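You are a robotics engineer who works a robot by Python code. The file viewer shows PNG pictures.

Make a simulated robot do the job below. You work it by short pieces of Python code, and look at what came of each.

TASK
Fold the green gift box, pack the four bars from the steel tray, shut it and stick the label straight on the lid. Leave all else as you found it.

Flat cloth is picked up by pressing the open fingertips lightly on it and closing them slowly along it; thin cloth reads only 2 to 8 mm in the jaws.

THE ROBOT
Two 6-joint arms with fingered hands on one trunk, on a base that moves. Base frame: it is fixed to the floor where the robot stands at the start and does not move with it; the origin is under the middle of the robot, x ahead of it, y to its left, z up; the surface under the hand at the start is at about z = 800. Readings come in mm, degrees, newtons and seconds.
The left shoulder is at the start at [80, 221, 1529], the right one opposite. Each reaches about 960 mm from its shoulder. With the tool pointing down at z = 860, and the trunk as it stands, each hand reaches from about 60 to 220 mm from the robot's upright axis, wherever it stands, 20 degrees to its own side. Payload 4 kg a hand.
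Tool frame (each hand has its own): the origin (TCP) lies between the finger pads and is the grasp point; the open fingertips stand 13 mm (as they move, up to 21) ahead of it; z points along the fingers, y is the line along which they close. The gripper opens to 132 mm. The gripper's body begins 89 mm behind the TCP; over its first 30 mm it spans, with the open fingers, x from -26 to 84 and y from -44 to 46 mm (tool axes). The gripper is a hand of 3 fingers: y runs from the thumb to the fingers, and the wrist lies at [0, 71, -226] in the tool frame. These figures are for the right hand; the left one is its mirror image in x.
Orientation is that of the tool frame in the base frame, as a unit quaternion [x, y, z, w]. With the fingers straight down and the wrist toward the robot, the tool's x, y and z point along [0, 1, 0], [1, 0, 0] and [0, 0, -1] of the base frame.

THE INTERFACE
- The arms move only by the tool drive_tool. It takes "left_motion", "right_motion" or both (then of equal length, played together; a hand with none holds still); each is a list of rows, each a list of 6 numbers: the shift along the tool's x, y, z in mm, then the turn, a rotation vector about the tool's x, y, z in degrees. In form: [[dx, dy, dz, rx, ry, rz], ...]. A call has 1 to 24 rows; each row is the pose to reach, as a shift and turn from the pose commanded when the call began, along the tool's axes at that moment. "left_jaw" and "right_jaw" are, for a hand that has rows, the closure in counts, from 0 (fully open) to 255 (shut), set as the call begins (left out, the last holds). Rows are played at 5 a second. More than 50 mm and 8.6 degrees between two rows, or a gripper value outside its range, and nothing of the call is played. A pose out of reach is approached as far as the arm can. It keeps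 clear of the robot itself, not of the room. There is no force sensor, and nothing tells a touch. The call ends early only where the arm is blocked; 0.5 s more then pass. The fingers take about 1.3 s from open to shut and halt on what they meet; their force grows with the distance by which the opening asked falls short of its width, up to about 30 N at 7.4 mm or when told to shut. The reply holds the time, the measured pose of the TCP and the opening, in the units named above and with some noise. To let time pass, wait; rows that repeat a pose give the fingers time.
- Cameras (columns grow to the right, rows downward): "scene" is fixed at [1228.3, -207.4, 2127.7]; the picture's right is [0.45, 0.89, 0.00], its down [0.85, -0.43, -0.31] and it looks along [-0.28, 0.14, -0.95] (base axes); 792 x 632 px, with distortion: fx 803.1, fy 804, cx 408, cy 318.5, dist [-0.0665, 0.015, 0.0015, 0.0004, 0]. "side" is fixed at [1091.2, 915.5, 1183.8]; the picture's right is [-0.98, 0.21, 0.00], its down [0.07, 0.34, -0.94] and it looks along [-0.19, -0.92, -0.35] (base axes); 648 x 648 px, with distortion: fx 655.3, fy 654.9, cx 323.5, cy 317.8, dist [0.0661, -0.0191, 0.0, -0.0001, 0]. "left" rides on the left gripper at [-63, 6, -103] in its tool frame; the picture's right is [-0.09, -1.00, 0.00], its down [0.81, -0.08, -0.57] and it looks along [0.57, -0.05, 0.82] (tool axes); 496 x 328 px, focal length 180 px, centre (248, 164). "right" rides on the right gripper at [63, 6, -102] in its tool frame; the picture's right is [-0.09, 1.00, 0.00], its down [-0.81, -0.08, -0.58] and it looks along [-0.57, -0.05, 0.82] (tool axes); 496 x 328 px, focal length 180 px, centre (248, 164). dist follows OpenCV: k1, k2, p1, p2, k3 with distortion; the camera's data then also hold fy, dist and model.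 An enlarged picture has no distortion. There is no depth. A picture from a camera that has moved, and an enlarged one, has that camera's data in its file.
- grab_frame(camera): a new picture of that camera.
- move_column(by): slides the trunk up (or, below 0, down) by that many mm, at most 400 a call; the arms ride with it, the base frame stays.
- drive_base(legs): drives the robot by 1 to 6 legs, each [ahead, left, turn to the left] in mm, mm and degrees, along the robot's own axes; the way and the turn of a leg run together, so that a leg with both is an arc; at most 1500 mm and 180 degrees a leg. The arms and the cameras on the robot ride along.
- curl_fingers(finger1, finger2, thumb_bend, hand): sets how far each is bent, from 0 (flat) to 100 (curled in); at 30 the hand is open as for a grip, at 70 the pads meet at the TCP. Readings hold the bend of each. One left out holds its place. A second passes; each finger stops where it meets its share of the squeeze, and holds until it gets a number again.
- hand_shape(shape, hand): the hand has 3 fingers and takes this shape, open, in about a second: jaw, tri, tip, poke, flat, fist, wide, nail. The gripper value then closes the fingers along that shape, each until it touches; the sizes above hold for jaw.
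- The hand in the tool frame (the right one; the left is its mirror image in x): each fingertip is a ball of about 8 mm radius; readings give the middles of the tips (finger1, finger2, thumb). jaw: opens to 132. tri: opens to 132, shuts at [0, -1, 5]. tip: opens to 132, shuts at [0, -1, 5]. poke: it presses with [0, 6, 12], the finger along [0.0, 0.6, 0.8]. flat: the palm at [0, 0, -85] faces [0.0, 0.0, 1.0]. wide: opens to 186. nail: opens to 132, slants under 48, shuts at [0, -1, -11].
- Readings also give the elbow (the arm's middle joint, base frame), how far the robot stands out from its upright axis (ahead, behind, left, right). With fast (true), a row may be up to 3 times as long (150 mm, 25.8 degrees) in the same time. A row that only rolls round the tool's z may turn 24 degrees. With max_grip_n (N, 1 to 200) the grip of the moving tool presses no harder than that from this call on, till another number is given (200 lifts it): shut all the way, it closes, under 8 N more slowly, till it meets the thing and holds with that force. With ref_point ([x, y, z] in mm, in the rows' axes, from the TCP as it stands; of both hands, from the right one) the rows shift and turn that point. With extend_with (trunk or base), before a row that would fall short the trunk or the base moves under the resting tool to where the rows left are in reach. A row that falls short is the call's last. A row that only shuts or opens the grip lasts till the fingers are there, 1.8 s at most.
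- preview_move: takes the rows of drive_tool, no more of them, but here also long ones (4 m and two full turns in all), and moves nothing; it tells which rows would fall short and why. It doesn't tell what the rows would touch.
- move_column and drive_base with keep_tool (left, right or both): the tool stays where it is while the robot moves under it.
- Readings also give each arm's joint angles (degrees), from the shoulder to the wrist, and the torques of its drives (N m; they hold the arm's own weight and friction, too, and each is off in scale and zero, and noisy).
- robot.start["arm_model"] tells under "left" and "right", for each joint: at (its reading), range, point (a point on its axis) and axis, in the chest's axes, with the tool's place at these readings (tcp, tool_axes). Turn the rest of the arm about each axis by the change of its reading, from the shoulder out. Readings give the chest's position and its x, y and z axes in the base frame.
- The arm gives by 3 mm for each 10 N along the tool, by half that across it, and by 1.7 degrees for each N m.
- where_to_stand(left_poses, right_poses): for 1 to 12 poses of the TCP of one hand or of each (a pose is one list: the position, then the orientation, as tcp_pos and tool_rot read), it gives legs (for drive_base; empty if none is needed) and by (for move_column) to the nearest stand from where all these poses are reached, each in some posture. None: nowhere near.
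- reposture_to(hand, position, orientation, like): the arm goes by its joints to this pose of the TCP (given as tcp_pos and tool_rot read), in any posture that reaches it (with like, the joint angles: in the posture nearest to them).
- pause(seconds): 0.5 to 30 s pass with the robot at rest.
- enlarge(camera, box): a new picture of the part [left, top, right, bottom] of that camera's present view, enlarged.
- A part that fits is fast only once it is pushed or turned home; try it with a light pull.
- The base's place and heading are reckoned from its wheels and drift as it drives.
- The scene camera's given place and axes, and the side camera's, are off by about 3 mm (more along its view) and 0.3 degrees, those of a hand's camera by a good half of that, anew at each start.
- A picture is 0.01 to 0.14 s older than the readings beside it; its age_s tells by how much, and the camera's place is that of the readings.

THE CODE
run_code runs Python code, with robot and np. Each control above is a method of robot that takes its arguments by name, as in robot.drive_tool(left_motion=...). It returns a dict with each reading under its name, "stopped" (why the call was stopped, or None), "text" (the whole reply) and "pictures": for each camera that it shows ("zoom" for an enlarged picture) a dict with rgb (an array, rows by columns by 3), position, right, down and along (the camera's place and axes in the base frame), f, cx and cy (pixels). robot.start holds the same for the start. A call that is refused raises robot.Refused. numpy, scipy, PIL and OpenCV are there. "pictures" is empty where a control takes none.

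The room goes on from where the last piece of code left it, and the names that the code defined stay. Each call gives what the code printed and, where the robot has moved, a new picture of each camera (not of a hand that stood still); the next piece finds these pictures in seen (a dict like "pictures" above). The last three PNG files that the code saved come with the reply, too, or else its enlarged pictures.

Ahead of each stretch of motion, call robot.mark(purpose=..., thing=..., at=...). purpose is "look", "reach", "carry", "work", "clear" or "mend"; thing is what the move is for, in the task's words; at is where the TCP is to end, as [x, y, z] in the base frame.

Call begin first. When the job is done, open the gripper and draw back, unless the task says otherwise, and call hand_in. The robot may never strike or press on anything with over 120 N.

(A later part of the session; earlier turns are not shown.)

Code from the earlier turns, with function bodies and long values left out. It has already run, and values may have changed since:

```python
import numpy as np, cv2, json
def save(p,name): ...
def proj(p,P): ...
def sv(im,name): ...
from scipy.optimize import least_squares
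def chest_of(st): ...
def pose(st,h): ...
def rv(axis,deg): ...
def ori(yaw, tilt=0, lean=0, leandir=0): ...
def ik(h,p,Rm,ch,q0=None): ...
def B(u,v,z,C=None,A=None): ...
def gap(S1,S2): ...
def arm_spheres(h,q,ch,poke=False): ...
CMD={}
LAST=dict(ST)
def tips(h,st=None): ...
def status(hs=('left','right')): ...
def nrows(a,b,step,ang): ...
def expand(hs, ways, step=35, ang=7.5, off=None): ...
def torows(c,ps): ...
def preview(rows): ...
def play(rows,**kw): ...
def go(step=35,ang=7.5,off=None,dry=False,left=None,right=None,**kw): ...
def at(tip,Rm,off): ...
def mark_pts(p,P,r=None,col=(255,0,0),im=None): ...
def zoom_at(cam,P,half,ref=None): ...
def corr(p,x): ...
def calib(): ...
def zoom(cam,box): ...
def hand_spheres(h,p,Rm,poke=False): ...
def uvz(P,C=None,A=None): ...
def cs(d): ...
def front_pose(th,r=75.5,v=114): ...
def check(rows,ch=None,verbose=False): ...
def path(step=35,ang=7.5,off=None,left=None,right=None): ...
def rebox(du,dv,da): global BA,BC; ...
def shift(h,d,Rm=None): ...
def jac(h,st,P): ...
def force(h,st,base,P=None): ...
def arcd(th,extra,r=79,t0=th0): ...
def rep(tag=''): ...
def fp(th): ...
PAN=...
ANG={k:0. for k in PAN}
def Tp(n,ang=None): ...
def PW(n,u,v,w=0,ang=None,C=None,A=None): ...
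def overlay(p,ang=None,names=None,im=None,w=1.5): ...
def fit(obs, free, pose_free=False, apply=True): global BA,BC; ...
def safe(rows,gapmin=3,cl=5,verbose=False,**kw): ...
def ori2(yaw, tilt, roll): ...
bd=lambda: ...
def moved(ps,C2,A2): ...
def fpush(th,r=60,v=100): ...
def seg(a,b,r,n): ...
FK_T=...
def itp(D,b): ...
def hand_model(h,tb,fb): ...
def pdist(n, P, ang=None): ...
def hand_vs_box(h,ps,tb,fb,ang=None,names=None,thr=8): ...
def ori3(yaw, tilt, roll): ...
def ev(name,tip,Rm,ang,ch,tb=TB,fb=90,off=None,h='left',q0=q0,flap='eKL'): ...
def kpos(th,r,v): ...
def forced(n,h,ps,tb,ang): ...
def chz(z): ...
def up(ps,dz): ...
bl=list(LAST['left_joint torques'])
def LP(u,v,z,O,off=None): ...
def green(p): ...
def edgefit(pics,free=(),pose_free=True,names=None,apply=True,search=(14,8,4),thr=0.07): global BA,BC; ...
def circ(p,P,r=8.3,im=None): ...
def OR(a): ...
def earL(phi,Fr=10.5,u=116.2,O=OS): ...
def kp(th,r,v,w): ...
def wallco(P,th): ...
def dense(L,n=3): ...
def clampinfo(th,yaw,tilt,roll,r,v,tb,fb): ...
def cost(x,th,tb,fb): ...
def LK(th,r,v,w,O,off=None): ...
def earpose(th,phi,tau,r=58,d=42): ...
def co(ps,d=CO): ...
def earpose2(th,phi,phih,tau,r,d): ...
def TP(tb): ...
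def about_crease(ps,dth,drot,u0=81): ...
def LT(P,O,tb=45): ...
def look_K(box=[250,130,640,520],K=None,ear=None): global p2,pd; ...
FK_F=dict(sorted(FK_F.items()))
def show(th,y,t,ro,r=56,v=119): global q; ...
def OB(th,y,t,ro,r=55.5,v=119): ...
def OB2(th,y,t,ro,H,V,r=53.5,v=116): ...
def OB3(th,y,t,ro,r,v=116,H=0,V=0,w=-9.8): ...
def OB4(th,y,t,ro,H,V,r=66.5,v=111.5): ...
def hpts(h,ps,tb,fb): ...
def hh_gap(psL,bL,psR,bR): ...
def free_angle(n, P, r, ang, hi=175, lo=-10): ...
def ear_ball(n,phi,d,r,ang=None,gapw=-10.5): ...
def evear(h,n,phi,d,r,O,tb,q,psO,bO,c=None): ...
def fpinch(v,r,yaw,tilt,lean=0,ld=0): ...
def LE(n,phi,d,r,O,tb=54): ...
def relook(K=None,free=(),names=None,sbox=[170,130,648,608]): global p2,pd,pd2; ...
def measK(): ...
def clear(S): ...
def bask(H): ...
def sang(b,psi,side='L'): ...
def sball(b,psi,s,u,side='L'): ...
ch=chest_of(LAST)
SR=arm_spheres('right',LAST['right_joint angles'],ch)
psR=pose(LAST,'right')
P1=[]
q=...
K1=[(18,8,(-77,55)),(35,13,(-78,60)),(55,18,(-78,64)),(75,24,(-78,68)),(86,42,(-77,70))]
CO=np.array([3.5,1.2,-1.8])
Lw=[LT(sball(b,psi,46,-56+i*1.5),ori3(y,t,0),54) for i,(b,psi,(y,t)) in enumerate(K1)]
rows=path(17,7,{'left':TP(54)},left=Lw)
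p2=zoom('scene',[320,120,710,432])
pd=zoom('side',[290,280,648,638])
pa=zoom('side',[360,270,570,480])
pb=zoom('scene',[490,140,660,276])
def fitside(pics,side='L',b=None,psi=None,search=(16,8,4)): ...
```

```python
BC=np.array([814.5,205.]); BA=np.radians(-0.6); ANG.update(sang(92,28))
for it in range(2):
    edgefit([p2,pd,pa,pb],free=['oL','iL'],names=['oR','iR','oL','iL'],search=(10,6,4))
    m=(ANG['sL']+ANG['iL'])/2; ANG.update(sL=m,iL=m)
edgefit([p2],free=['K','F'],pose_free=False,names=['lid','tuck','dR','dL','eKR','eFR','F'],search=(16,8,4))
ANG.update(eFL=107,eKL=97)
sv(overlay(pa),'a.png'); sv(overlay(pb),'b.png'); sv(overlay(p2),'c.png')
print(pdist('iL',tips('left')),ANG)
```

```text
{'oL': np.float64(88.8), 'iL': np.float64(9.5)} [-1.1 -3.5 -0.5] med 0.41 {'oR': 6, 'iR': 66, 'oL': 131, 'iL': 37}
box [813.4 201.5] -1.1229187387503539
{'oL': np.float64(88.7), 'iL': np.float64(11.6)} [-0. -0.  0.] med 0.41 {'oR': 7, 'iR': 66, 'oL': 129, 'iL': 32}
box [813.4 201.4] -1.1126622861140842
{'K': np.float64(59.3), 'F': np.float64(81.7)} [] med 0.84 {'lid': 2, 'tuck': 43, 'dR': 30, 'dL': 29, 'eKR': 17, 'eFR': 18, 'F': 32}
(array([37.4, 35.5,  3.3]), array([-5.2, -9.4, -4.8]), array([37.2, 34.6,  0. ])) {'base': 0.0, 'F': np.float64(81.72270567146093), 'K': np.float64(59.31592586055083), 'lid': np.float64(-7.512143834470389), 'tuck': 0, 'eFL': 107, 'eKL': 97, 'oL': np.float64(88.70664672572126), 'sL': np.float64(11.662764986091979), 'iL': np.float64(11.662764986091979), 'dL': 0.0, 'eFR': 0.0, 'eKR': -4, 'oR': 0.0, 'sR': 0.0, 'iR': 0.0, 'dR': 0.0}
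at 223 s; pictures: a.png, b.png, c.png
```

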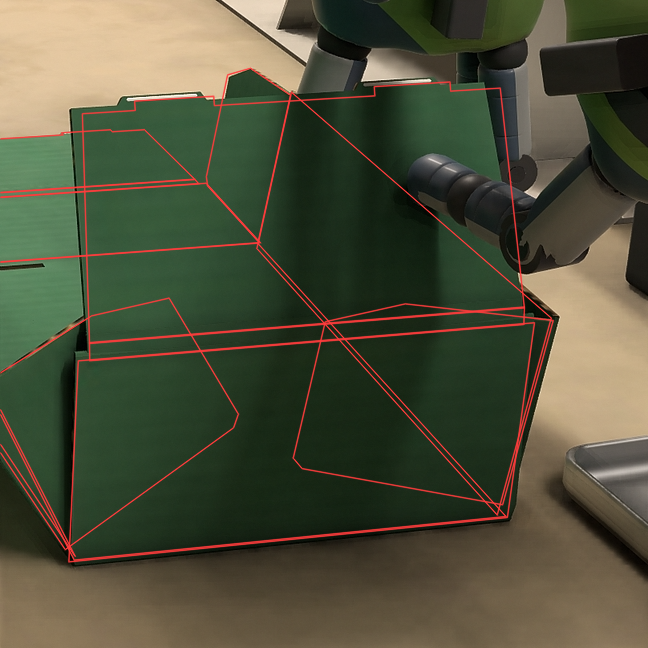

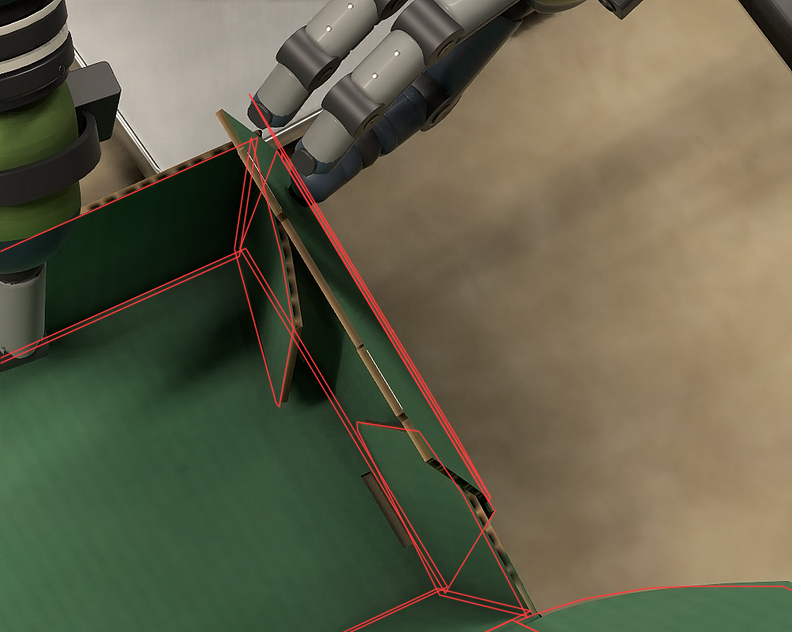

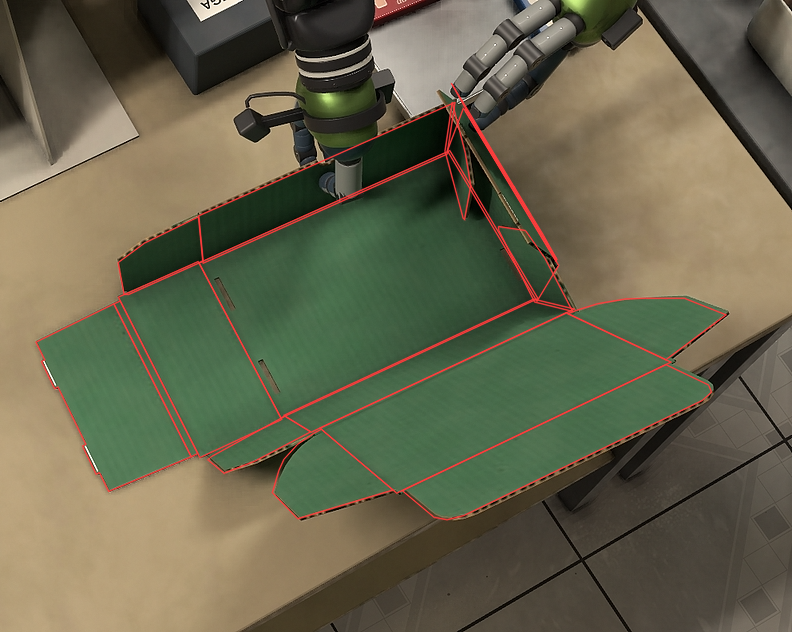

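```python
obs=[(pa,(485,83),'iL',-75.5,290.3,-1.5),(pb,(223,108),'iL',-75.5,290.3,-1.5),(pa,(69,109),'iL',75.5,290.3,-1.5),(pb,(432,459),'iL',75.5,290.3,-1.5),
     (pa,(76,352),'oL',82.5,207,-1.5),(pb,(493,514),'oL',82.5,207,-1.5),(pa,(73,562),'oL',82.5,128,-1.5),(pa,(511,521),'oL',-82.5,128,-1.5),(pa,(533,314),'oL',-82.5,207,-1.5),
     (p2,(37,342),'iR',-75.5,-290.3,1.5),(p2,(110,491),'iR',75.5,-290.3,1.5),(pb,(362,476),'base',26.5,119.3,1.5),(pb,(405,547),'base',60,119.3,1.5)]
for it in range(2):
    fit(obs,['oL','iL'],pose_free=True); m=(ANG['sL']+ANG['iL'])/2; ANG.update(sL=m,iL=m)
print(pdist('iL',tips('left')),uvz(tips('left')[2])); sv(overlay(pa),'a.png'); sv(overlay(pb),'b.png')
```

```text
{'oL': np.float64(93.5), 'iL': np.float64(12.8)} [0.4 1.1 0.1] res [-0.2  0.5 -0.5  0.4  1.3  0.3 -0.1 -1.  -0.1  1.9 -1.6 -0.3 -0.5  2.1  0.3  0.6 -1.   1.9  0.   0.1 -0.   0.2 -0.4  0.8 -0.6  0.9]
box [813.8 202.6] -0.9916065516181741
{'oL': np.float64(93.5), 'iL': np.float64(12.2)} [ 0.  0. -0.] res [-0.2  0.5 -0.5  0.4  1.3  0.3 -0.1 -1.  -0.1  1.9 -1.6 -0.3 -0.5  2.1  0.3  0.6 -1.   1.9  0.   0.1 -0.   0.2 -0.4  0.8 -0.6  0.9]
box [813.8 202.6] -0.9918084760748949
(array([39.7, 39.5, 13.6]), array([-23. , -26.8, -15.1]), array([33.4, 30.4,  0. ])) [-46.5 114.7 930.8]
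at 223 s; pictures: a.png, b.png
```

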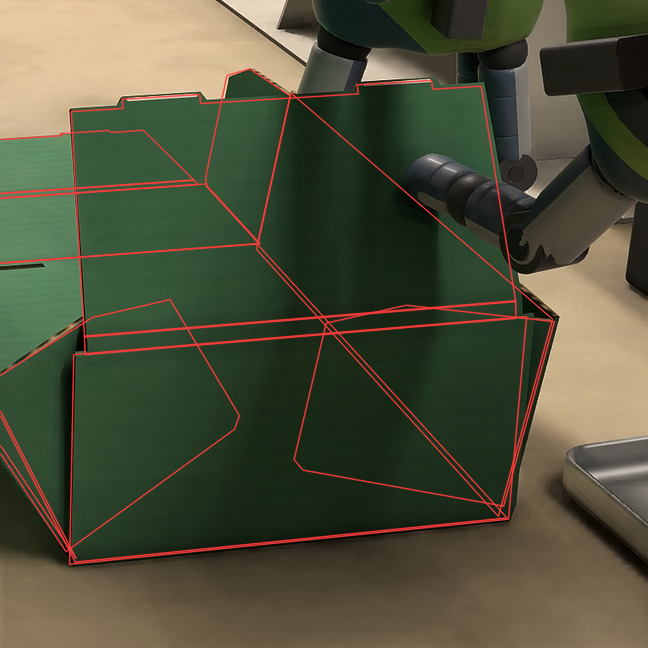

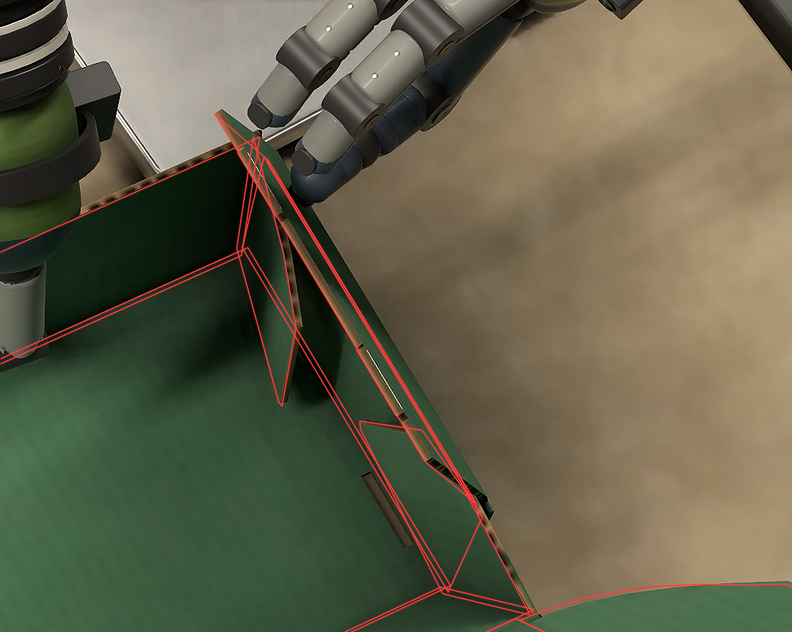

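```python
import inspect
p1=zoom('scene',[320,120,710,432]); p2=zoom('side',[290,280,648,638])
from PIL import Image
Image.fromarray(p1['rgb']).save('a.png'); Image.fromarray(p2['rgb']).save('b.png')
pl=robot.grab_frame(camera='left')['pictures']['left']
Image.fromarray(pl['rgb']).resize((992,656)).save('c.png')
```

```text
at 223 s; pictures: a.png, b.png, c.png
```

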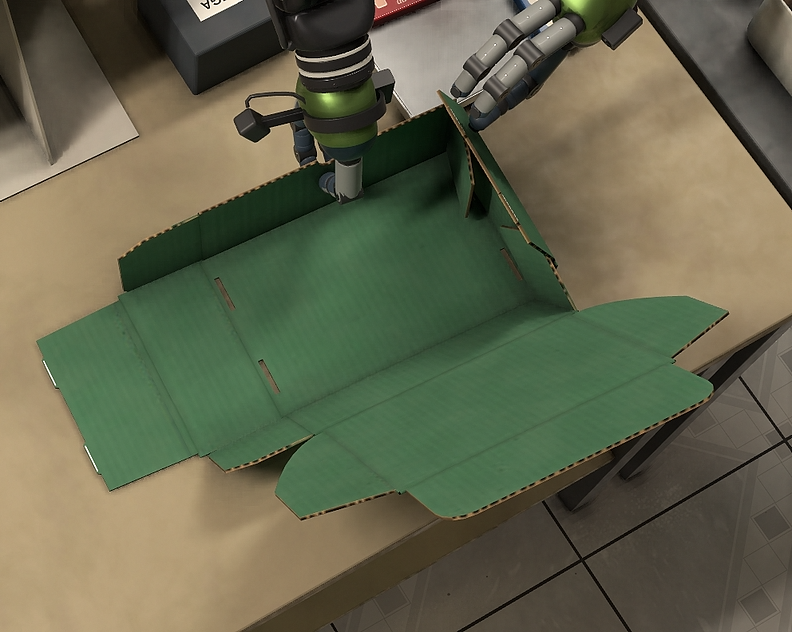

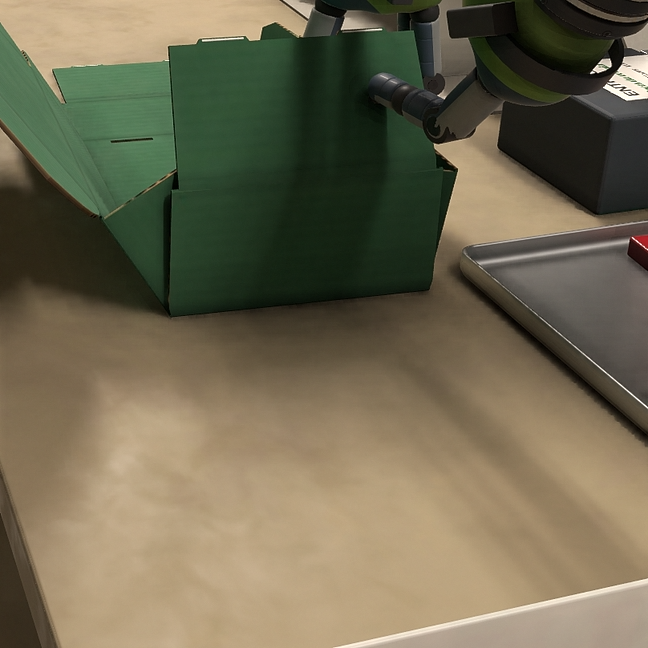

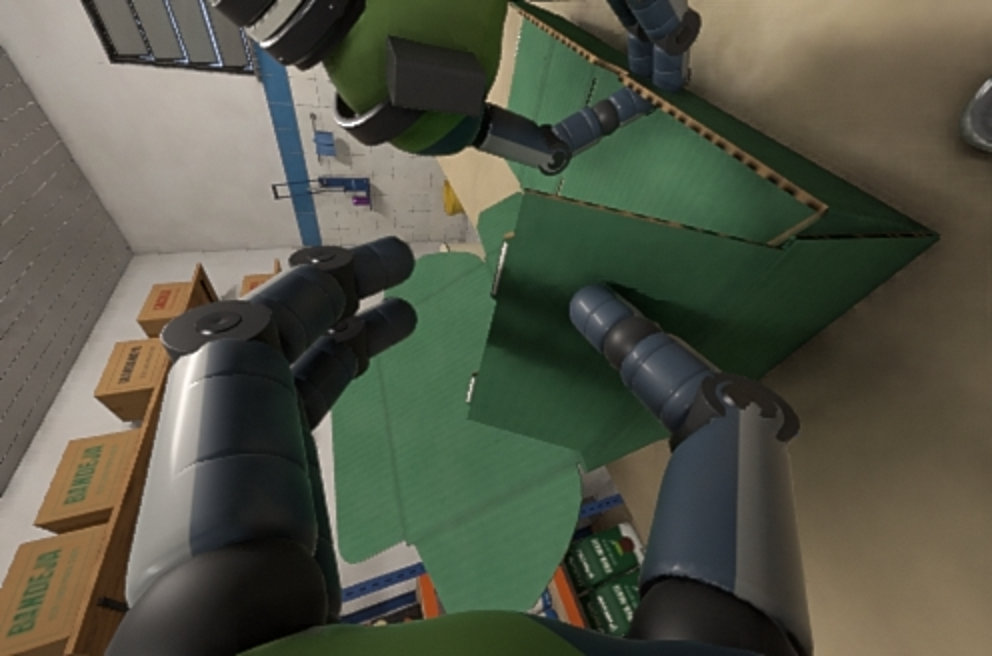

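```python
print(PAN)
print(FK_T); print(FK_F)
status()
```

```text
{'base': (None, None, None, [(-81, -128), (81, -128), (81, 128), (-81, 128)]), 'F': ('base', (-81, 0), (-1, 0), [(-81, -124.5), (-160, -124.5), (-160, 124.5), (-81, 124.5)]), 'K': ('base', (81, 0), (1, 0), [(81, -124.5), (160, -124.5), (160, 124.5), (81, 124.5)]), 'lid': ('K', (160, 0), (1, 0), [(160, -116.5), (320, -116.5), (320, 116.5), (160, 116.5)]), 'tuck': ('lid', (320, 0), (1, 0), [(320, -112), (376, -112), (387, -107), (392, -96), (392, 96), (387, 107), (376, 112), (320, 112)]), 'eFL': ('F', (0, 124.5), (0, 1), [(-84.5, 124.5), (-84.5, 198), (-88, 202), (-143, 202), (-155, 176), (-158.5, 124.5)]), 'eKL': ('K', (0, 124.5), (0, 1), [(84.5, 124.5), (84.5, 198), (88, 202), (143, 202), (155, 176), (158.5, 124.5)]), 'oL': ('base', (0, 128), (0, 1), [(-82.5, 128), (-82.5, 207), (82.5, 207), (82.5, 128)]), 'sL': ('oL', (0, 207), (0, 1), [(-78.5, 207), (-78.5, 213.3), (78.5, 213.3), (78.5, 207)]), 'iL': ('sL', (0, 213.3), (0, 1), [(-78.5, 213.3), (-75.5, 290.3), (-57, 290.3), (-57, 293.5), (-29, 293.5), (-29, 290.3), (29, 290.3), (29, 293.5), (57, 293.5), (57, 290.3), (75.5, 290.3), (78.5, 213.3)]), 'dL': ('lid', (0, 116.5), (0, 1), [(163, 116.5), (164, 124), (170, 141), (185, 159), (200, 169), (231, 186), (289, 186), (313, 116.5)]), 'eFR': ('F', (0, -124.5), (0, -1), [(-84.5, -124.5), (-84.5, -198), (-88, -202), (-143, -202), (-155, -176), (-158.5, -124.5)]), 'eKR': ('K', (0, -124.5), (0, -1), [(84.5, -124.5), (84.5, -198), (88, -202), (143, -202), (155, -176), (158.5, -124.5)]), 'oR': ('base', (0, -128), (0, -1), [(-82.5, -128), (-82.5, -207), (82.5, -207), (82.5, -128)]), 'sR': ('oR', (0, -207), (0, -1), [(-78.5, -207), (-78.5, -213.3), (78.5, -213.3), (78.5, -207)]), 'iR': ('sR', (0, -213.3), (0, -1),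 [(-78.5, -213.3), (-75.5, -290.3), (-57, -290.3), (-57, -293.5), (-29, -293.5), (-29, -290.3), (29, -290.3), (29, -293.5), (57, -293.5), (57, -290.3), (75.5, -290.3), (78.5, -213.3)]), 'dR': ('lid', (0, -116.5), (0, -1), [(163, -116.5), (164, -124), (170, -141), (185, -159), (200, -169), (231, -186), (289, -186), (313, -116.5)])}
{30: ((-61, -49), (-75, 4)), 41: ((-58, -50), (-57.5, 4.6)), 48: ((-58, -49), (-45.7, 4.2)), 60: ((-56, -42), (-25.5, 3.8)), 70: ((-42, -39), (-9, 4)), 74: ((-39, -39), (0, 0))}
{30: ((59.5, -49), (70, -16), (74, 5)), 50: ((52, -44), (48, -13), (40, 5)), 70: ((42, -42), (23, -11), (8.4, 5.3)), 79: ((38, -41), (13, -14), (-6.8, -6)), 90: ((33, -41), (1, -21), (-19, -27)), 97: ((31, -41), (-5, -26), (-21.8, -38.6))}
l tcp [771.1 310.5 965.7] off [-3.4  1.7  4.1] [0.4 0.1 0.1] w 52.3 q [  -8   43   74   28 -104  -59] {'stand': 310, 'disp': 188, 'table': 105, 'basket': 74}
   tips [[763.1, 291.9, 997.0], [786.8, 296.3, 996.1], [769.2, 318.0, 930.8]] bend [54.0, 54.0, 55.0] tq [-1.81, 14.05, -4.16, 4.63, 1.21, 0.91, -0.27]
r tcp [728.  203.3 853.9] off [ 1.6 -2.   7.5] [-0.1 -0.   0.3] w 1.6 q [  -8   28   94  -11  -80 -167] {'stand': 76, 'disp': 32, 'table': 41, 'basket': 370}
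   tips [[720.8, 191.9, 849.4], [720.2, 216.4, 849.3], [734.6, 202.2, 850.6]] bend [71.0, 70.0, 72.0] tq [0.21, 15.64, 1.71, 0.5, 0.25, 0.21, 0.17]
chest [52.2, 355.9, 1239.2] t 223.3 gap 94
at 223 s; pictures: none, as the robot has not moved
```

```python
psR=pose(LAST,'right'); qR=np.array(LAST['right_joint angles'],float); qL=np.array(LAST['left_joint angles'],float)
def oriL(tilt,lean,twist,side='L'):
    # y_tool in the wall's cross-section plane; lean: rotation about y_tool (tips swing away from the robot); twist: about tool z
    sg=1 if side=='L' else -1
    O=ori(-90*sg+np.degrees(BA),tilt)
    ax=O[:,1]; R1=rv(ax,lean)
    if (R1@O[:,2])[0]<O[0,2]: R1=rv(ax,-lean)
    O=R1@O
    return rv(O[:,2],twist)@O
def evs(ps,tb,c=None,q=None,ang=None,h='left',pso=None,bo=(71,71),tag=''):
    c=c or chest_of(LAST); o='right' if h=='left' else 'left'; pso=pso or pose(LAST,o)
    qq,e=ik(h,*ps,c,np.array(LAST[h+'_joint angles'],float) if q is None else q); S=arm_spheres(h,qq,c)
    qo,eo=ik(o,*pso,c,np.array(LAST[o+'_joint angles'],float)); So=arm_spheres(o,qo,c)
    g=hh_gap(ps,(tb,tb),pso,bo) if h=='left' else hh_gap(pso,bo,ps,(tb,tb))
    print(tag,'e%.1f'%e,qq[[0,1,3,4,5,6]].round().astype(int),S[0][0].round().astype(int),list(clear(S).values()),'gap',gap(S,So),g,hand_vs_box(h,ps,tb,tb,ang,thr=6) if ang else ''); return qq
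for lean in (12,25):
  print('lean',lean)
  for tilt,th,psi in ((92,(-35,136,897),5),(75,(-30,138.5,866),20),(50,(-25,138.5,866),60),(25,(-25,138.5,866),90),(5,(-25,138.5,866),115),(5,(-25,138.5,842),138)):
    ps=at(B(*th),oriL(tilt,lean,0),TP(54))
    evs(ps,54,ang={**sang(90,psi),'eFL':92,'eKL':92},tag=f'{tilt}')
```

```text
lean 12
92 e0.0 [ -1  39  62  51 -88 -74] [737 568 996] [366, 192, 72, 44] gap 139 85 {'thumb/sL': 4, 'thumb/iL': -1, 'fing/iL': 4}
75 e0.0 [ -4  41  64  33 -91 -71] [ 741  532 1028] [357, 184, 77, 57] gap 120 79 {'thumb/oL': 0, 'fing/iL': -3}
50 e0.0 [ -12   46   65    7 -100  -68] [ 744  446 1093] [329, 172, 111, 101] gap 82 62 {'thumb/oL': 1, 'fing/iL': 0}
25 e0.0 [ -21   53   56  -18 -105  -69] [ 743  341 1115] [255, 154, 121, 162] gap 42 42 {'thumb/oL': 1, 'fing/iL': -2}
5 e0.0 [ -28   62   36  -37 -103  -65] [ 741  256 1100] [191, 137, 103, 230] gap -19 7 {'thumb/oL': 1, 'fing/iL': -1}
5 e0.0 [ -28   62   32  -36 -100  -63] [ 741  256 1076] [190, 125, 79, 231] gap -23 1 {'thumb/oL': 1, 'fing/iL': 4}
lean 25
92 e0.0 [ -3  30  77  46 -82 -59] [687 552 997] [347, 166, 50, 11] gap 134 83 {'thumb/sL': 4, 'thumb/iL': -1, 'fing/iL': 2}
75 e0.0 [ -6  32  78  28 -86 -58] [ 691  517 1023] [341, 155, 58, 26] gap 114 77 {'thumb/oL': 0, 'fing/iL': -6}
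50 e0.0 [-14  38  78   2 -96 -58] [ 695  434 1082] [309, 144, 83, 70] gap 77 58 {'thumb/oL': 1, 'fing/iL': -2}
25 e0.0 [ -23   44   70  -23 -102  -61] [ 693  335 1100] [221, 126, 102, 126] gap 5 32 {'thumb/oL': 1, 'fing/iL': -5}
5 e0.0 [ -30   50   57  -43 -102  -62] [ 692  255 1083] [157, 110, 94, 176] gap -47 -36 {'thumb/oL': 1, 'fing/iL': -3}
5 e0.0 [ -30   49   54  -42 -100  -60] [ 692  255 1059] [157, 100, 70, 172] gap -48 -35 {'thumb/oL': 1, 'fing/iL': 3}
at 223 s; pictures: none, as the robot has not moved
```

```python
def Rlean(a,yaw=173):
    O=ori(yaw,-3); tip=CMD['right'][0]+CMD['right'][1]@np.array([0,0,5.])
    R1=rv(O[:,1],a)
    if (R1@O[:,2])[1]<O[1,2]: R1=rv(O[:,1],-a)
    O=R1@O; return (tip-O@np.array([0,0,5.]),O)
for a in (0,10,14,17):
    pR=Rlean(a); pR=up(pR,7)
    evs(pR,71,h='right',bo=(54,54),tag=f'R{a}')
    for lean in (0,6,12):
      for tilt in (10,0):
        ps=at(B(-25,138.5,842),oriL(tilt,lean,0),TP(64)); evs(ps,64,pso=pR,tag=f'   L lean{lean} t{tilt}')
```

```text
R0 e0.0 [  -9   28   94  -11  -81 -166] [ 644  215 1076] [76, 32, 43, 368] gap 93 44 
   L lean0 t10 e9.6 [-23  72  12 -28 -94 -67] [ 776  299 1086] [243, 153, 84, 227] gap 28 58 
   L lean0 t0 e21.7 [-26  71  12 -36 -96 -65] [ 759  267 1077] [210, 139, 78, 238] gap -4 24 
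   L lean6 t10 e0.0 [-24  64  28 -30 -99 -67] [ 766  293 1083] [232, 147, 82, 230] gap 16 43 
   L lean6 t0 e8.3 [-27  71  12 -38 -95 -61] [ 754  258 1073] [200, 134, 75, 243] gap -13 15 
   L lean12 t10 e0.0 [ -25   56   43  -32 -102  -67] [ 742  293 1079] [216, 134, 81, 192] gap 4 25 
   L lean12 t0 e0.0 [-28  63  28 -41 -99 -63] [ 741  253 1067] [188, 126, 72, 237] gap -27 -2 
R10 e0.0 [  -4   27   96    0  -79 -165] [ 639  175 1072] [45, 31, 37, 378] gap 114 62 
   L lean0 t10 e9.6 [-23  72  12 -28 -94 -67] [ 776  299 1086] [243, 153, 84, 227] gap 63 73 
   L lean0 t0 e21.7 [-26  71  12 -36 -96 -65] [ 759  267 1077] [210, 139, 78, 238] gap 28 42 
   L lean6 t10 e0.0 [-24  64  28 -30 -99 -67] [ 766  293 1083] [232, 147, 82, 230] gap 52 68 
   L lean6 t0 e8.3 [-27  71  12 -38 -95 -61] [ 754  258 1073] [200, 134, 75, 243] gap 17 33 
   L lean12 t10 e0.0 [ -25   56   43  -32 -102  -67] [ 742  293 1079] [216, 134, 81, 192] gap 36 56 
   L lean12 t0 e0.0 [-28  63  28 -41 -99 -63] [ 741  253 1067] [188, 126, 72, 237] gap 4 20 
R14 e0.0 [  -3   26   96    4  -78 -165] [ 637  160 1069] [32, 31, 35, 381] gap 122 70 
   L lean0 t10 e9.6 [-23  72  12 -28 -94 -67] [ 776  299 1086] [243, 153, 84, 227] gap 73 76 
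   L lean0 t0 e21.7 [-26  71  12 -36 -96 -65] [ 759  267 1077] [210, 139, 78, 238] gap 37 51 
   L lean6 t10 e0.0 [-24  64  28 -30 -99 -67] [ 766  293 1083] [232, 147, 82, 230] gap 62 75 
   L lean6 t0 e8.3 [-27  71  12 -38 -95 -61] [ 754  258 1073] [200, 134, 75, 243] gap 26 42 
   L lean12 t10 e0.0 [ -25   56   43  -32 -102  -67] [ 742  293 1079] [216, 134, 81, 192] gap 47 68 
   L lean12 t0 e0.0 [-28  63  28 -41 -99 -63] [ 741  253 1067] [188, 126, 72, 237] gap 14 30 
R17 e0.0 [  -1   26   97    7  -77 -164] [ 636  148 1066] [23, 32, 34, 384] gap 128 76 
   L lean0 t10 e9.6 [-23  72  12 -28 -94 -67] [ 776  299 1086] [243, 153, 84, 227] gap 80 78 
   L lean0 t0 e21.7 [-26  71  12 -36 -96 -65] [ 759  267 1077] [210, 139, 78, 238] gap 45 58 
   L lean6 t10 e0.0 [-24  64  28 -30 -99 -67] [ 766  293 1083] [232, 147, 82, 230] gap 70 77 
   L lean6 t0 e8.3 [-27  71  12 -38 -95 -61] [ 754  258 1073] [200, 134, 75, 243] gap 33 49 
   L lean12 t10 e0.0 [ -25   56   43  -32 -102  -67] [ 742  293 1079] [216, 134, 81, 192] gap 57 72 
   L lean12 t0 e0.0 [-28  63  28 -41 -99 -63] [ 741  253 1067] [188, 126, 72, 237] gap 21 37
at 223 s; pictures: none, as the robot has not moved
```

```python
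def TL(u,v,z,tilt,lean=12,tb=54): return LT(B(u,v,z),oriL(tilt,lean,0),tb)
W=[TL(-44,130.5,912,89,12.5),TL(-40,138.5,886,89),TL(-36,139,868,77),TL(-34,139,867,58)]
rows=path(14,5.5,TP(54),left=W)
for ps in rows['left']:
    a=(ps[0]-CO,ps[1]); H=hpts('left',a,54,54)
    print(uvz(H['thumb'][0][0]).round(),uvz(H['fing'][0][0]).round(),bask(H),hh_gap(a,(54,54),psR,(71,71)))
robot.mark(purpose='work',thing='left side wall of the gift box',at=W[-1][0].tolist())
safe(rows); status()
def look3(sb=[440,120,690,320],db=[330,250,620,540],hand='left'):
    global p1,p2,ph
    p1=zoom('scene',sb); p2=zoom('side',db); sv(p1['rgb'],'a.png'); sv(p2['rgb'],'b.png')
    if hand:
        ph=robot.grab_frame(camera=hand)['pictures'][hand]; Image.fromarray(ph['rgb']).resize((992,656),Image.LANCZOS).save('c.png')
look3()
print(force('left',LAST,bl))
```

```text
Traceback (most recent call last):
  File "code136", line 3, in <module>
    rows=path(14,5.5,TP(54),left=W)
  File "code24", line 23, in path
    return expand(list(ways),ways,step,ang,off)
  File "code13", line 33, in expand
    o=np.zeros(3) if not off or h not in off else np.array(off[h],float)
                         ^^^
ValueError: The truth value of an array with more than one element is ambiguous. Use a.any() or a.all()
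at 223 s; pictures: none, as the robot has not moved
```

```python
rows=path(14,5.5,{'left':TP(54)},left=W)
for ps in rows['left']:
    a=(ps[0]-CO,ps[1]); H=hpts('left',a,54,54)
    print(uvz(H['thumb'][0][0]).round(),uvz(H['fing'][0][0]).round(),bask(H),hh_gap(a,(54,54),psR,(71,71)))
robot.mark(purpose='work',thing='left side wall of the gift box',at=W[-1][0].tolist())
safe(rows); status()
def look3(sb=[440,120,690,320],db=[330,250,620,540],hand='left'):
    global p1,p2,ph
    p1=zoom('scene',sb); p2=zoom('side',db); sv(p1['rgb'],'a.png'); sv(p2['rgb'],'b.png')
    if hand:
        ph=robot.grab_frame(camera=hand)['pictures'][hand]; Image.fromarray(ph['rgb']).resize((992,656),Image.LANCZOS).save('c.png')
look3()
print(force('left',LAST,bl))
```

```text
[-46. 117. 924.] [-53.  95. 991.] 152 49
[-45. 121. 920.] [-54. 105. 988.] 137 56
[-45. 126. 916.] [-55. 116. 985.] 125 64
[-44. 130. 912.] [-55. 126. 981.] 108 73
[-42. 135. 899.] [-54. 130. 968.] 95 77
[-40. 138. 886.] [-52. 134. 955.] 83 83
[-39. 139. 880.] [-50. 129. 949.] 94 80
[-37. 139. 874.] [-49. 125. 942.] 105 78
[-36. 139. 868.] [-48. 120. 935.] 109 77
[-35. 139. 868.] [-47. 115. 933.] 116 74
[-35. 139. 868.] [-47. 109. 930.] 123 71
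[-35. 139. 867.] [-46. 104. 927.] 132 68
[-34. 139. 867.] [-46.  99. 924.] 142 64
rows 13 {'err': 0, 'gap': 96, 'dq': 4, 'stand': 322, 'disp': 175, 'table': 67, 'basket': 41}
l tcp [780.3 329.1 899.7] off [-4.3  1.3  2.2] [-0.5 -0.1 -0.2] w 52.3 q [ -9  42  69  16 -99 -68] {'stand': 334, 'disp': 172, 'table': 103, 'basket': 75}
   tips [[769.8, 306.2, 923.0], [792.1, 309.5, 927.6], [781.6, 343.4, 868.4]] bend [55.0, 54.0, 54.0] tq [-1.34, 12.23, -4.42, 4.3, 0.85, 0.4, -0.15]
r tcp [728.  203.3 853.8] off [ 1.6 -2.   7.4] [-0.1 -0.   0.3] w 1.6 q [  -8   28   94  -11  -80 -167] {'stand': 76, 'disp': 32, 'table': 41, 'basket': 371}
   tips [[720.8, 191.9, 849.3], [720.2, 216.4, 849.2], [734.6, 202.2, 850.5]] bend [71.0, 70.0, 72.0] tq [0.4, 15.69, 1.46, 0.8, 0.06, 0.19, 0.12]
chest [52.1, 355.5, 1239.2] t 226.3 gap 96
(array([-0.2, -1. , -3.5]), array([ 0.4,  1. , -0.6, -0. ,  0.1, -0.2]))
at 226 s; pictures: scene, left, side, a.png, b.png, c.png
```

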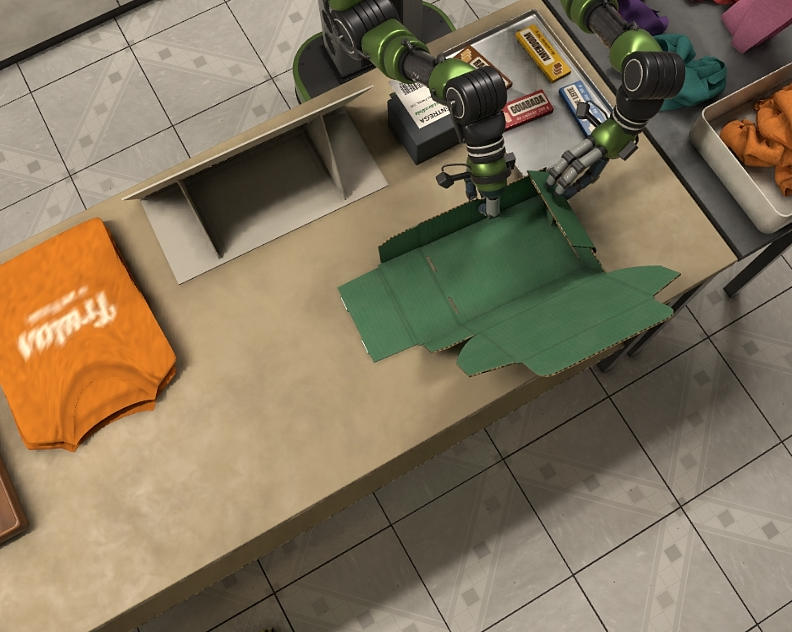

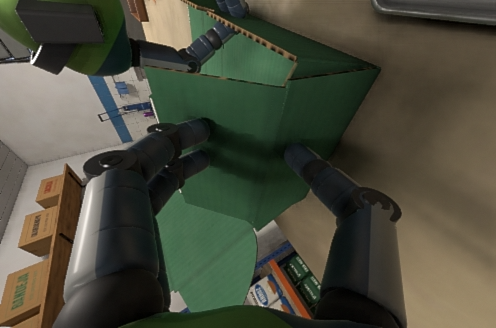

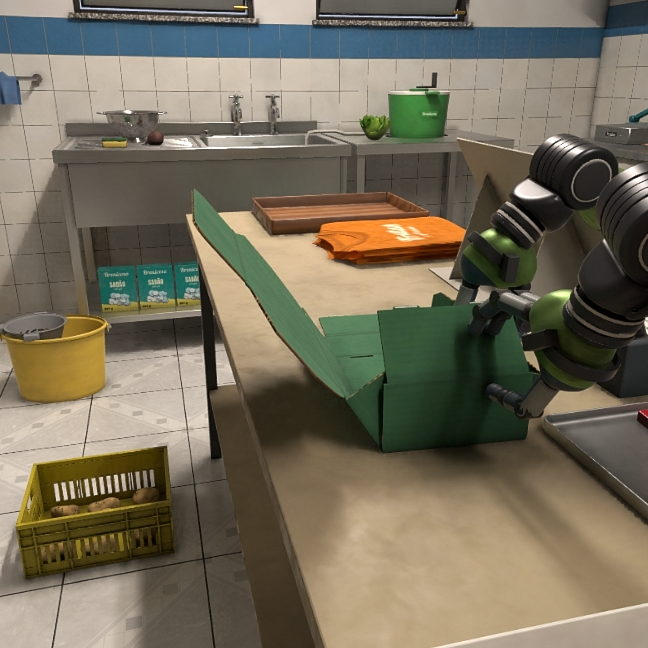

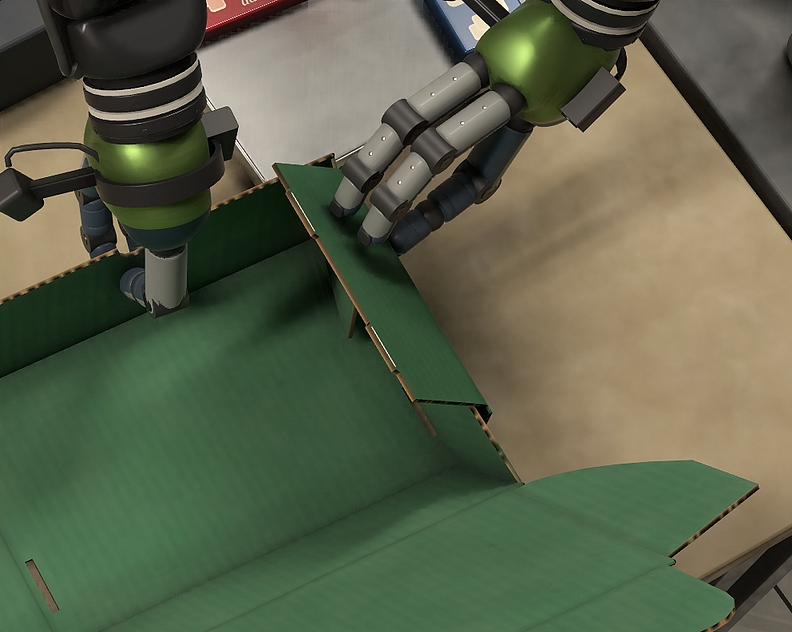

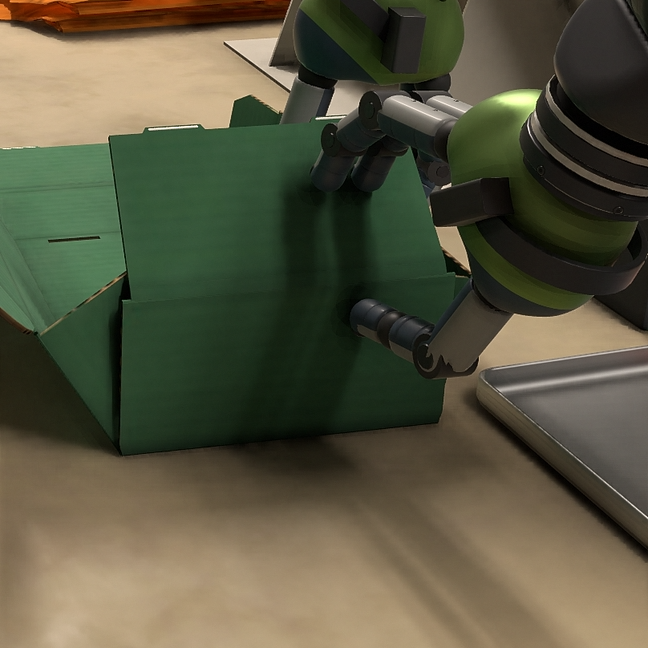

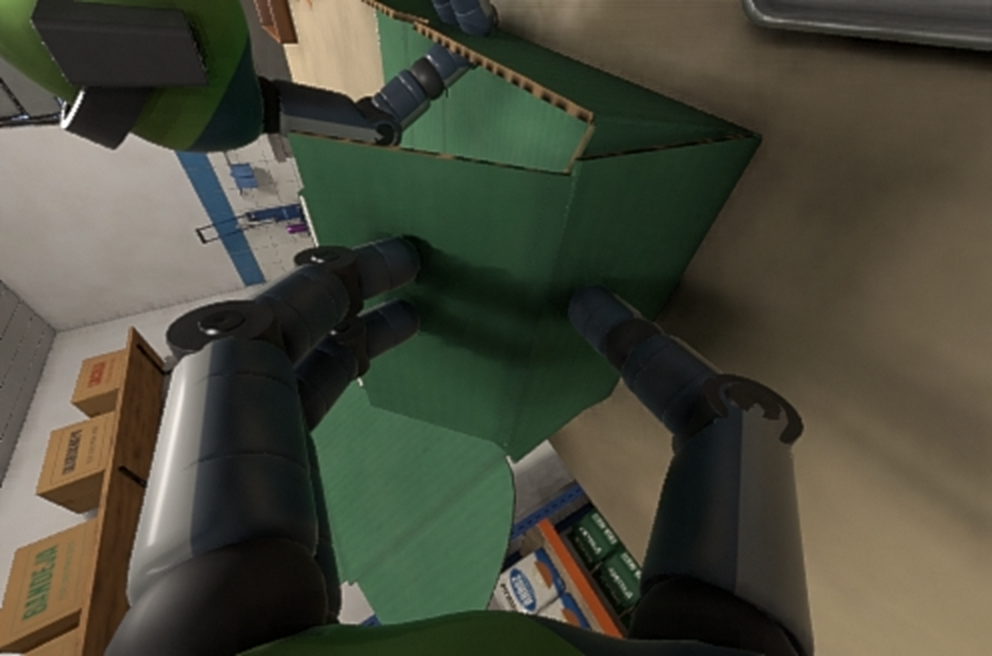

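```python
fit([(p1,np.array([436,437.]),'eKL',88,202,0)],['eKL']); fit([(p1,np.array([352,337.]),'eFL',-88,202,0)],['eFL'])
W=[TL(-32,139,867,45),TL(-30,139,867,34)]
rows=path(14,4,{'left':TP(54)},left=W)
robot.mark(purpose='work',thing='left side wall of the gift box',at=W[-1][0].tolist())
safe(rows); status()
look3()
print(force('left',LAST,bl))
fit([(p1,np.array([436,437.]),'eKL',88,202,0)],['eKL'],apply=False)
```

```text
{'eKL': np.float64(118.3)} [] res [-40.2 -30.8]
{'eFL': np.float64(106.1)} [] res [0.3 1.5]
rows 7 {'err': 0, 'gap': 62, 'dq': 3, 'stand': 287, 'disp': 160, 'table': 106, 'basket': 87}
l tcp [783.5 315.8 894.4] off [-4.9 -0.2  6. ] [-0.5 -0.2 -0.4] w 54.0 q [ -18   49   64   -9 -105  -69] {'stand': 285, 'disp': 159, 'table': 123, 'basket': 130}
   tips [[770.8, 280.9, 909.3], [795.0, 286.5, 912.1], [785.2, 341.6, 871.6]] bend [53.0, 54.0, 54.0] tq [-1.17, 12.11, -3.28, 3.7, -0.14, 0.27, -0.14]
r tcp [727.8 203.2 853.8] off [ 1.4 -2.1  7.4] [-0.1 -0.   0.3] w 1.6 q [  -8   28   94  -11  -80 -167] {'stand': 75, 'disp': 32, 'table': 42, 'basket': 371}
   tips [[720.6, 191.8, 849.3], [720.0, 216.3, 849.2], [734.4, 202.1, 850.5]] bend [71.0, 70.0, 72.0] tq [0.73, 15.85, 1.7, 0.77, -0.04, -0.01, 0.1]
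chest [51.6, 355.4, 1239.3] t 228.3 gap 60
(array([ 0.2,  3.7, -4.3]), array([ 3.5,  0.3, -0.3,  0.2,  0.1, -0.1]))
{'eKL': np.float64(118.3)} [] res [-40.2 -30.8]
at 228 s; pictures: scene, left, side, a.png, b.png, c.png
```

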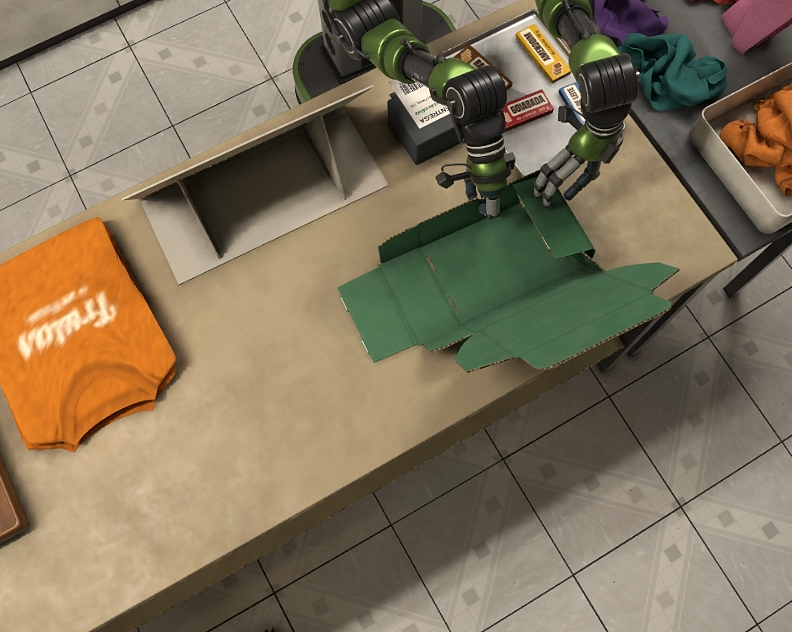

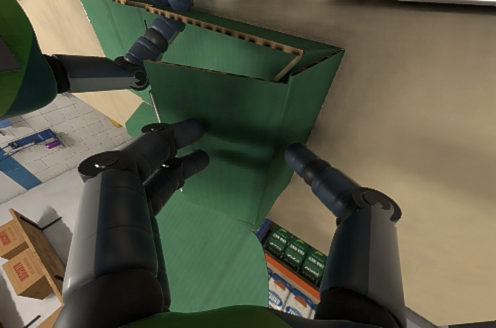

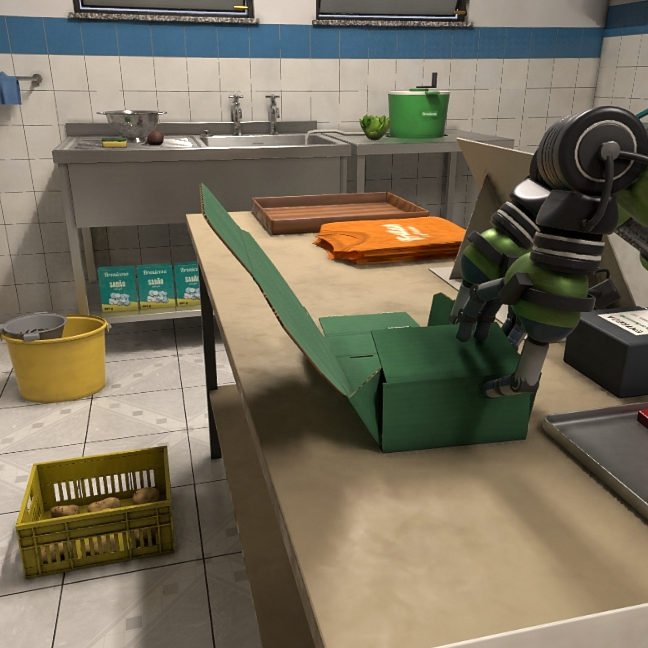

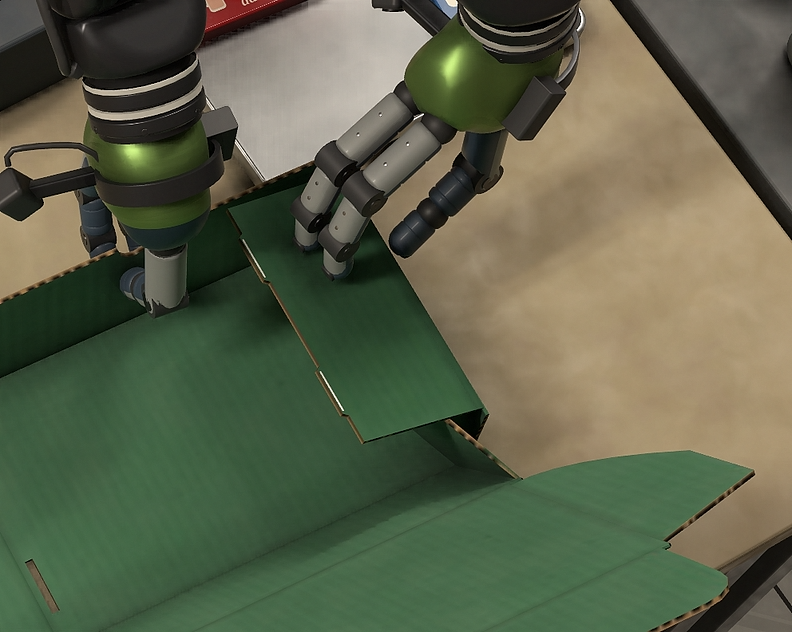

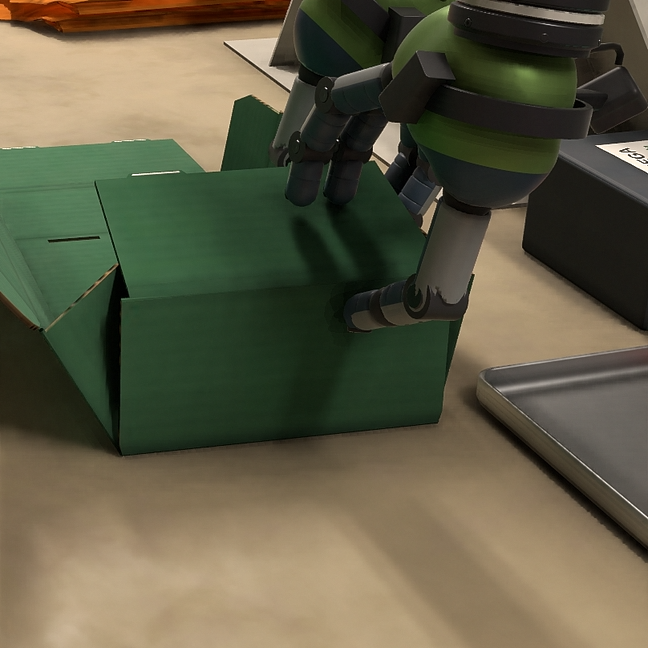

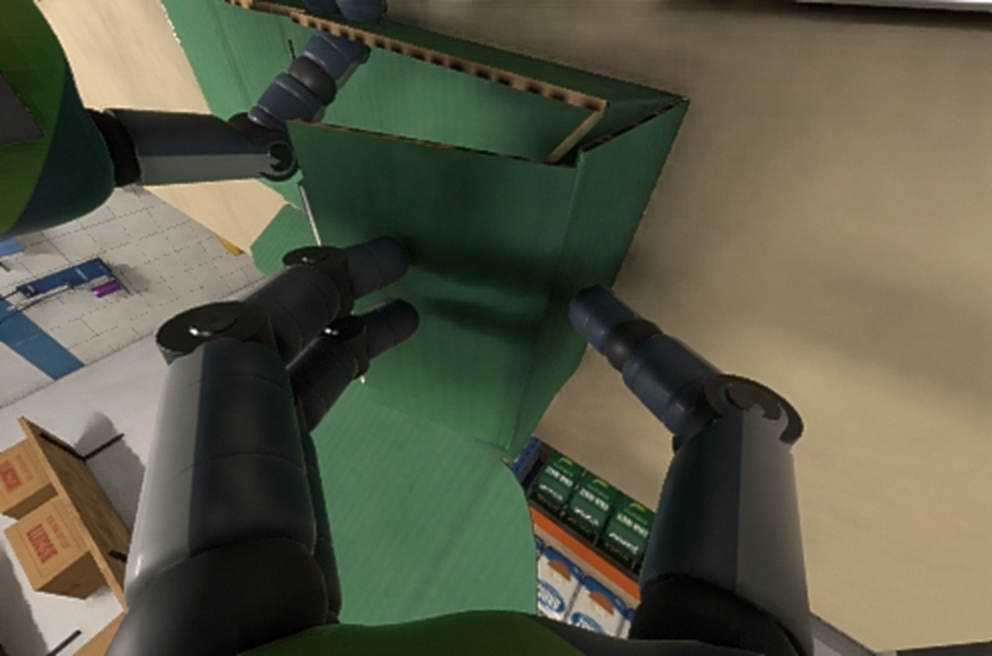

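```python
obs=[(p1,np.array([364,442.]),'iL',75.5,290.3,-1.5),(p1,np.array([228,209.]),'iL',-75.5,290.3,-1.5),(p2,np.array([96,181.]),'iL',75.5,290.3,-1.5),
     (p2,np.array([120,299.]),'oL',82.5,207,-1.5),(p2,np.array([121,455.]),'oL',82.5,128,-1.5),(p2,np.array([441,422.]),'oL',-82.5,128,-1.5),(p1,np.array([488,413.]),'oL',82.5,207,-1.5)]
def fitpsi(obs,side='L',pose_free=False,apply=True):
    global BC,BA
    def f(x):
        an=sang(x[0],x[1],side); C,A=(BC+x[-3:-1],BA+np.radians(x[-1])) if pose_free else (BC,BA)
        return np.concatenate([(proj(p,PW(n,u,v,w,an,C,A))[0]-uv)*np.linalg.norm(B(0,0,850)-p['position'])/p['f'] for p,uv,n,u,v,w in obs])
    r=least_squares(f,[ANG['o'+side],2*ANG['s'+side]]+([0,0,0] if pose_free else [])); print(r.x,r.fun)
    if apply:
        ANG.update(sang(r.x[0],r.x[1],side))
        if pose_free: BC=BC+r.x[-3:-1]; BA=BA+np.radians(r.x[-1]); print(BC,np.degrees(BA))
fitpsi(obs,pose_free=True,apply=False); fitpsi(obs)
fit([(p2,np.array([45,331.]),'K',160,124.5,0),(p1,np.array([521,479.]),'K',160,124.5,0)],['K'])
fit([(p1,np.array([447,421.]),'eKL',155,176,0),(p2,np.array([116,266.]),'eKL',155,176,0)],['eKL'])
pz=zoom_at('scene',B(60,100,860),45); sv(pz['rgb'],'a.png'); sv(overlay(pz),'b.png')
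pz2=zoom_at('side',B(80,120,860),70); sv(overlay(pz2),'c.png')
print(uvz(tips('left')))
```

```text
[93.9 68.2 -0.3 -0.9 -0.1] [-0.4 -0.6 -0.3  0.   0.1 -0.   1.4  2.3 -0.7  0.5 -1.1  0.7 -0.9  0.8]
[94.5 67.4] [-0.2 -0.4 -0.3  0.2 -0.2 -0.1  1.2  2.4 -0.6  1.1 -0.9  1.1 -0.8  1. ]
{'K': np.float64(60.5)} [] res [-0.6 -0.1 -0.9 -0.1]
{'eKL': np.float64(119.7)} [] res [-0.1  0.2  0.4 -0. ]
[[-44.3  77.6 909.3]
 [-20.2  83.6 912.1]
 [-31.  138.5 871.6]]
at 228 s; pictures: a.png, b.png, c.png
```

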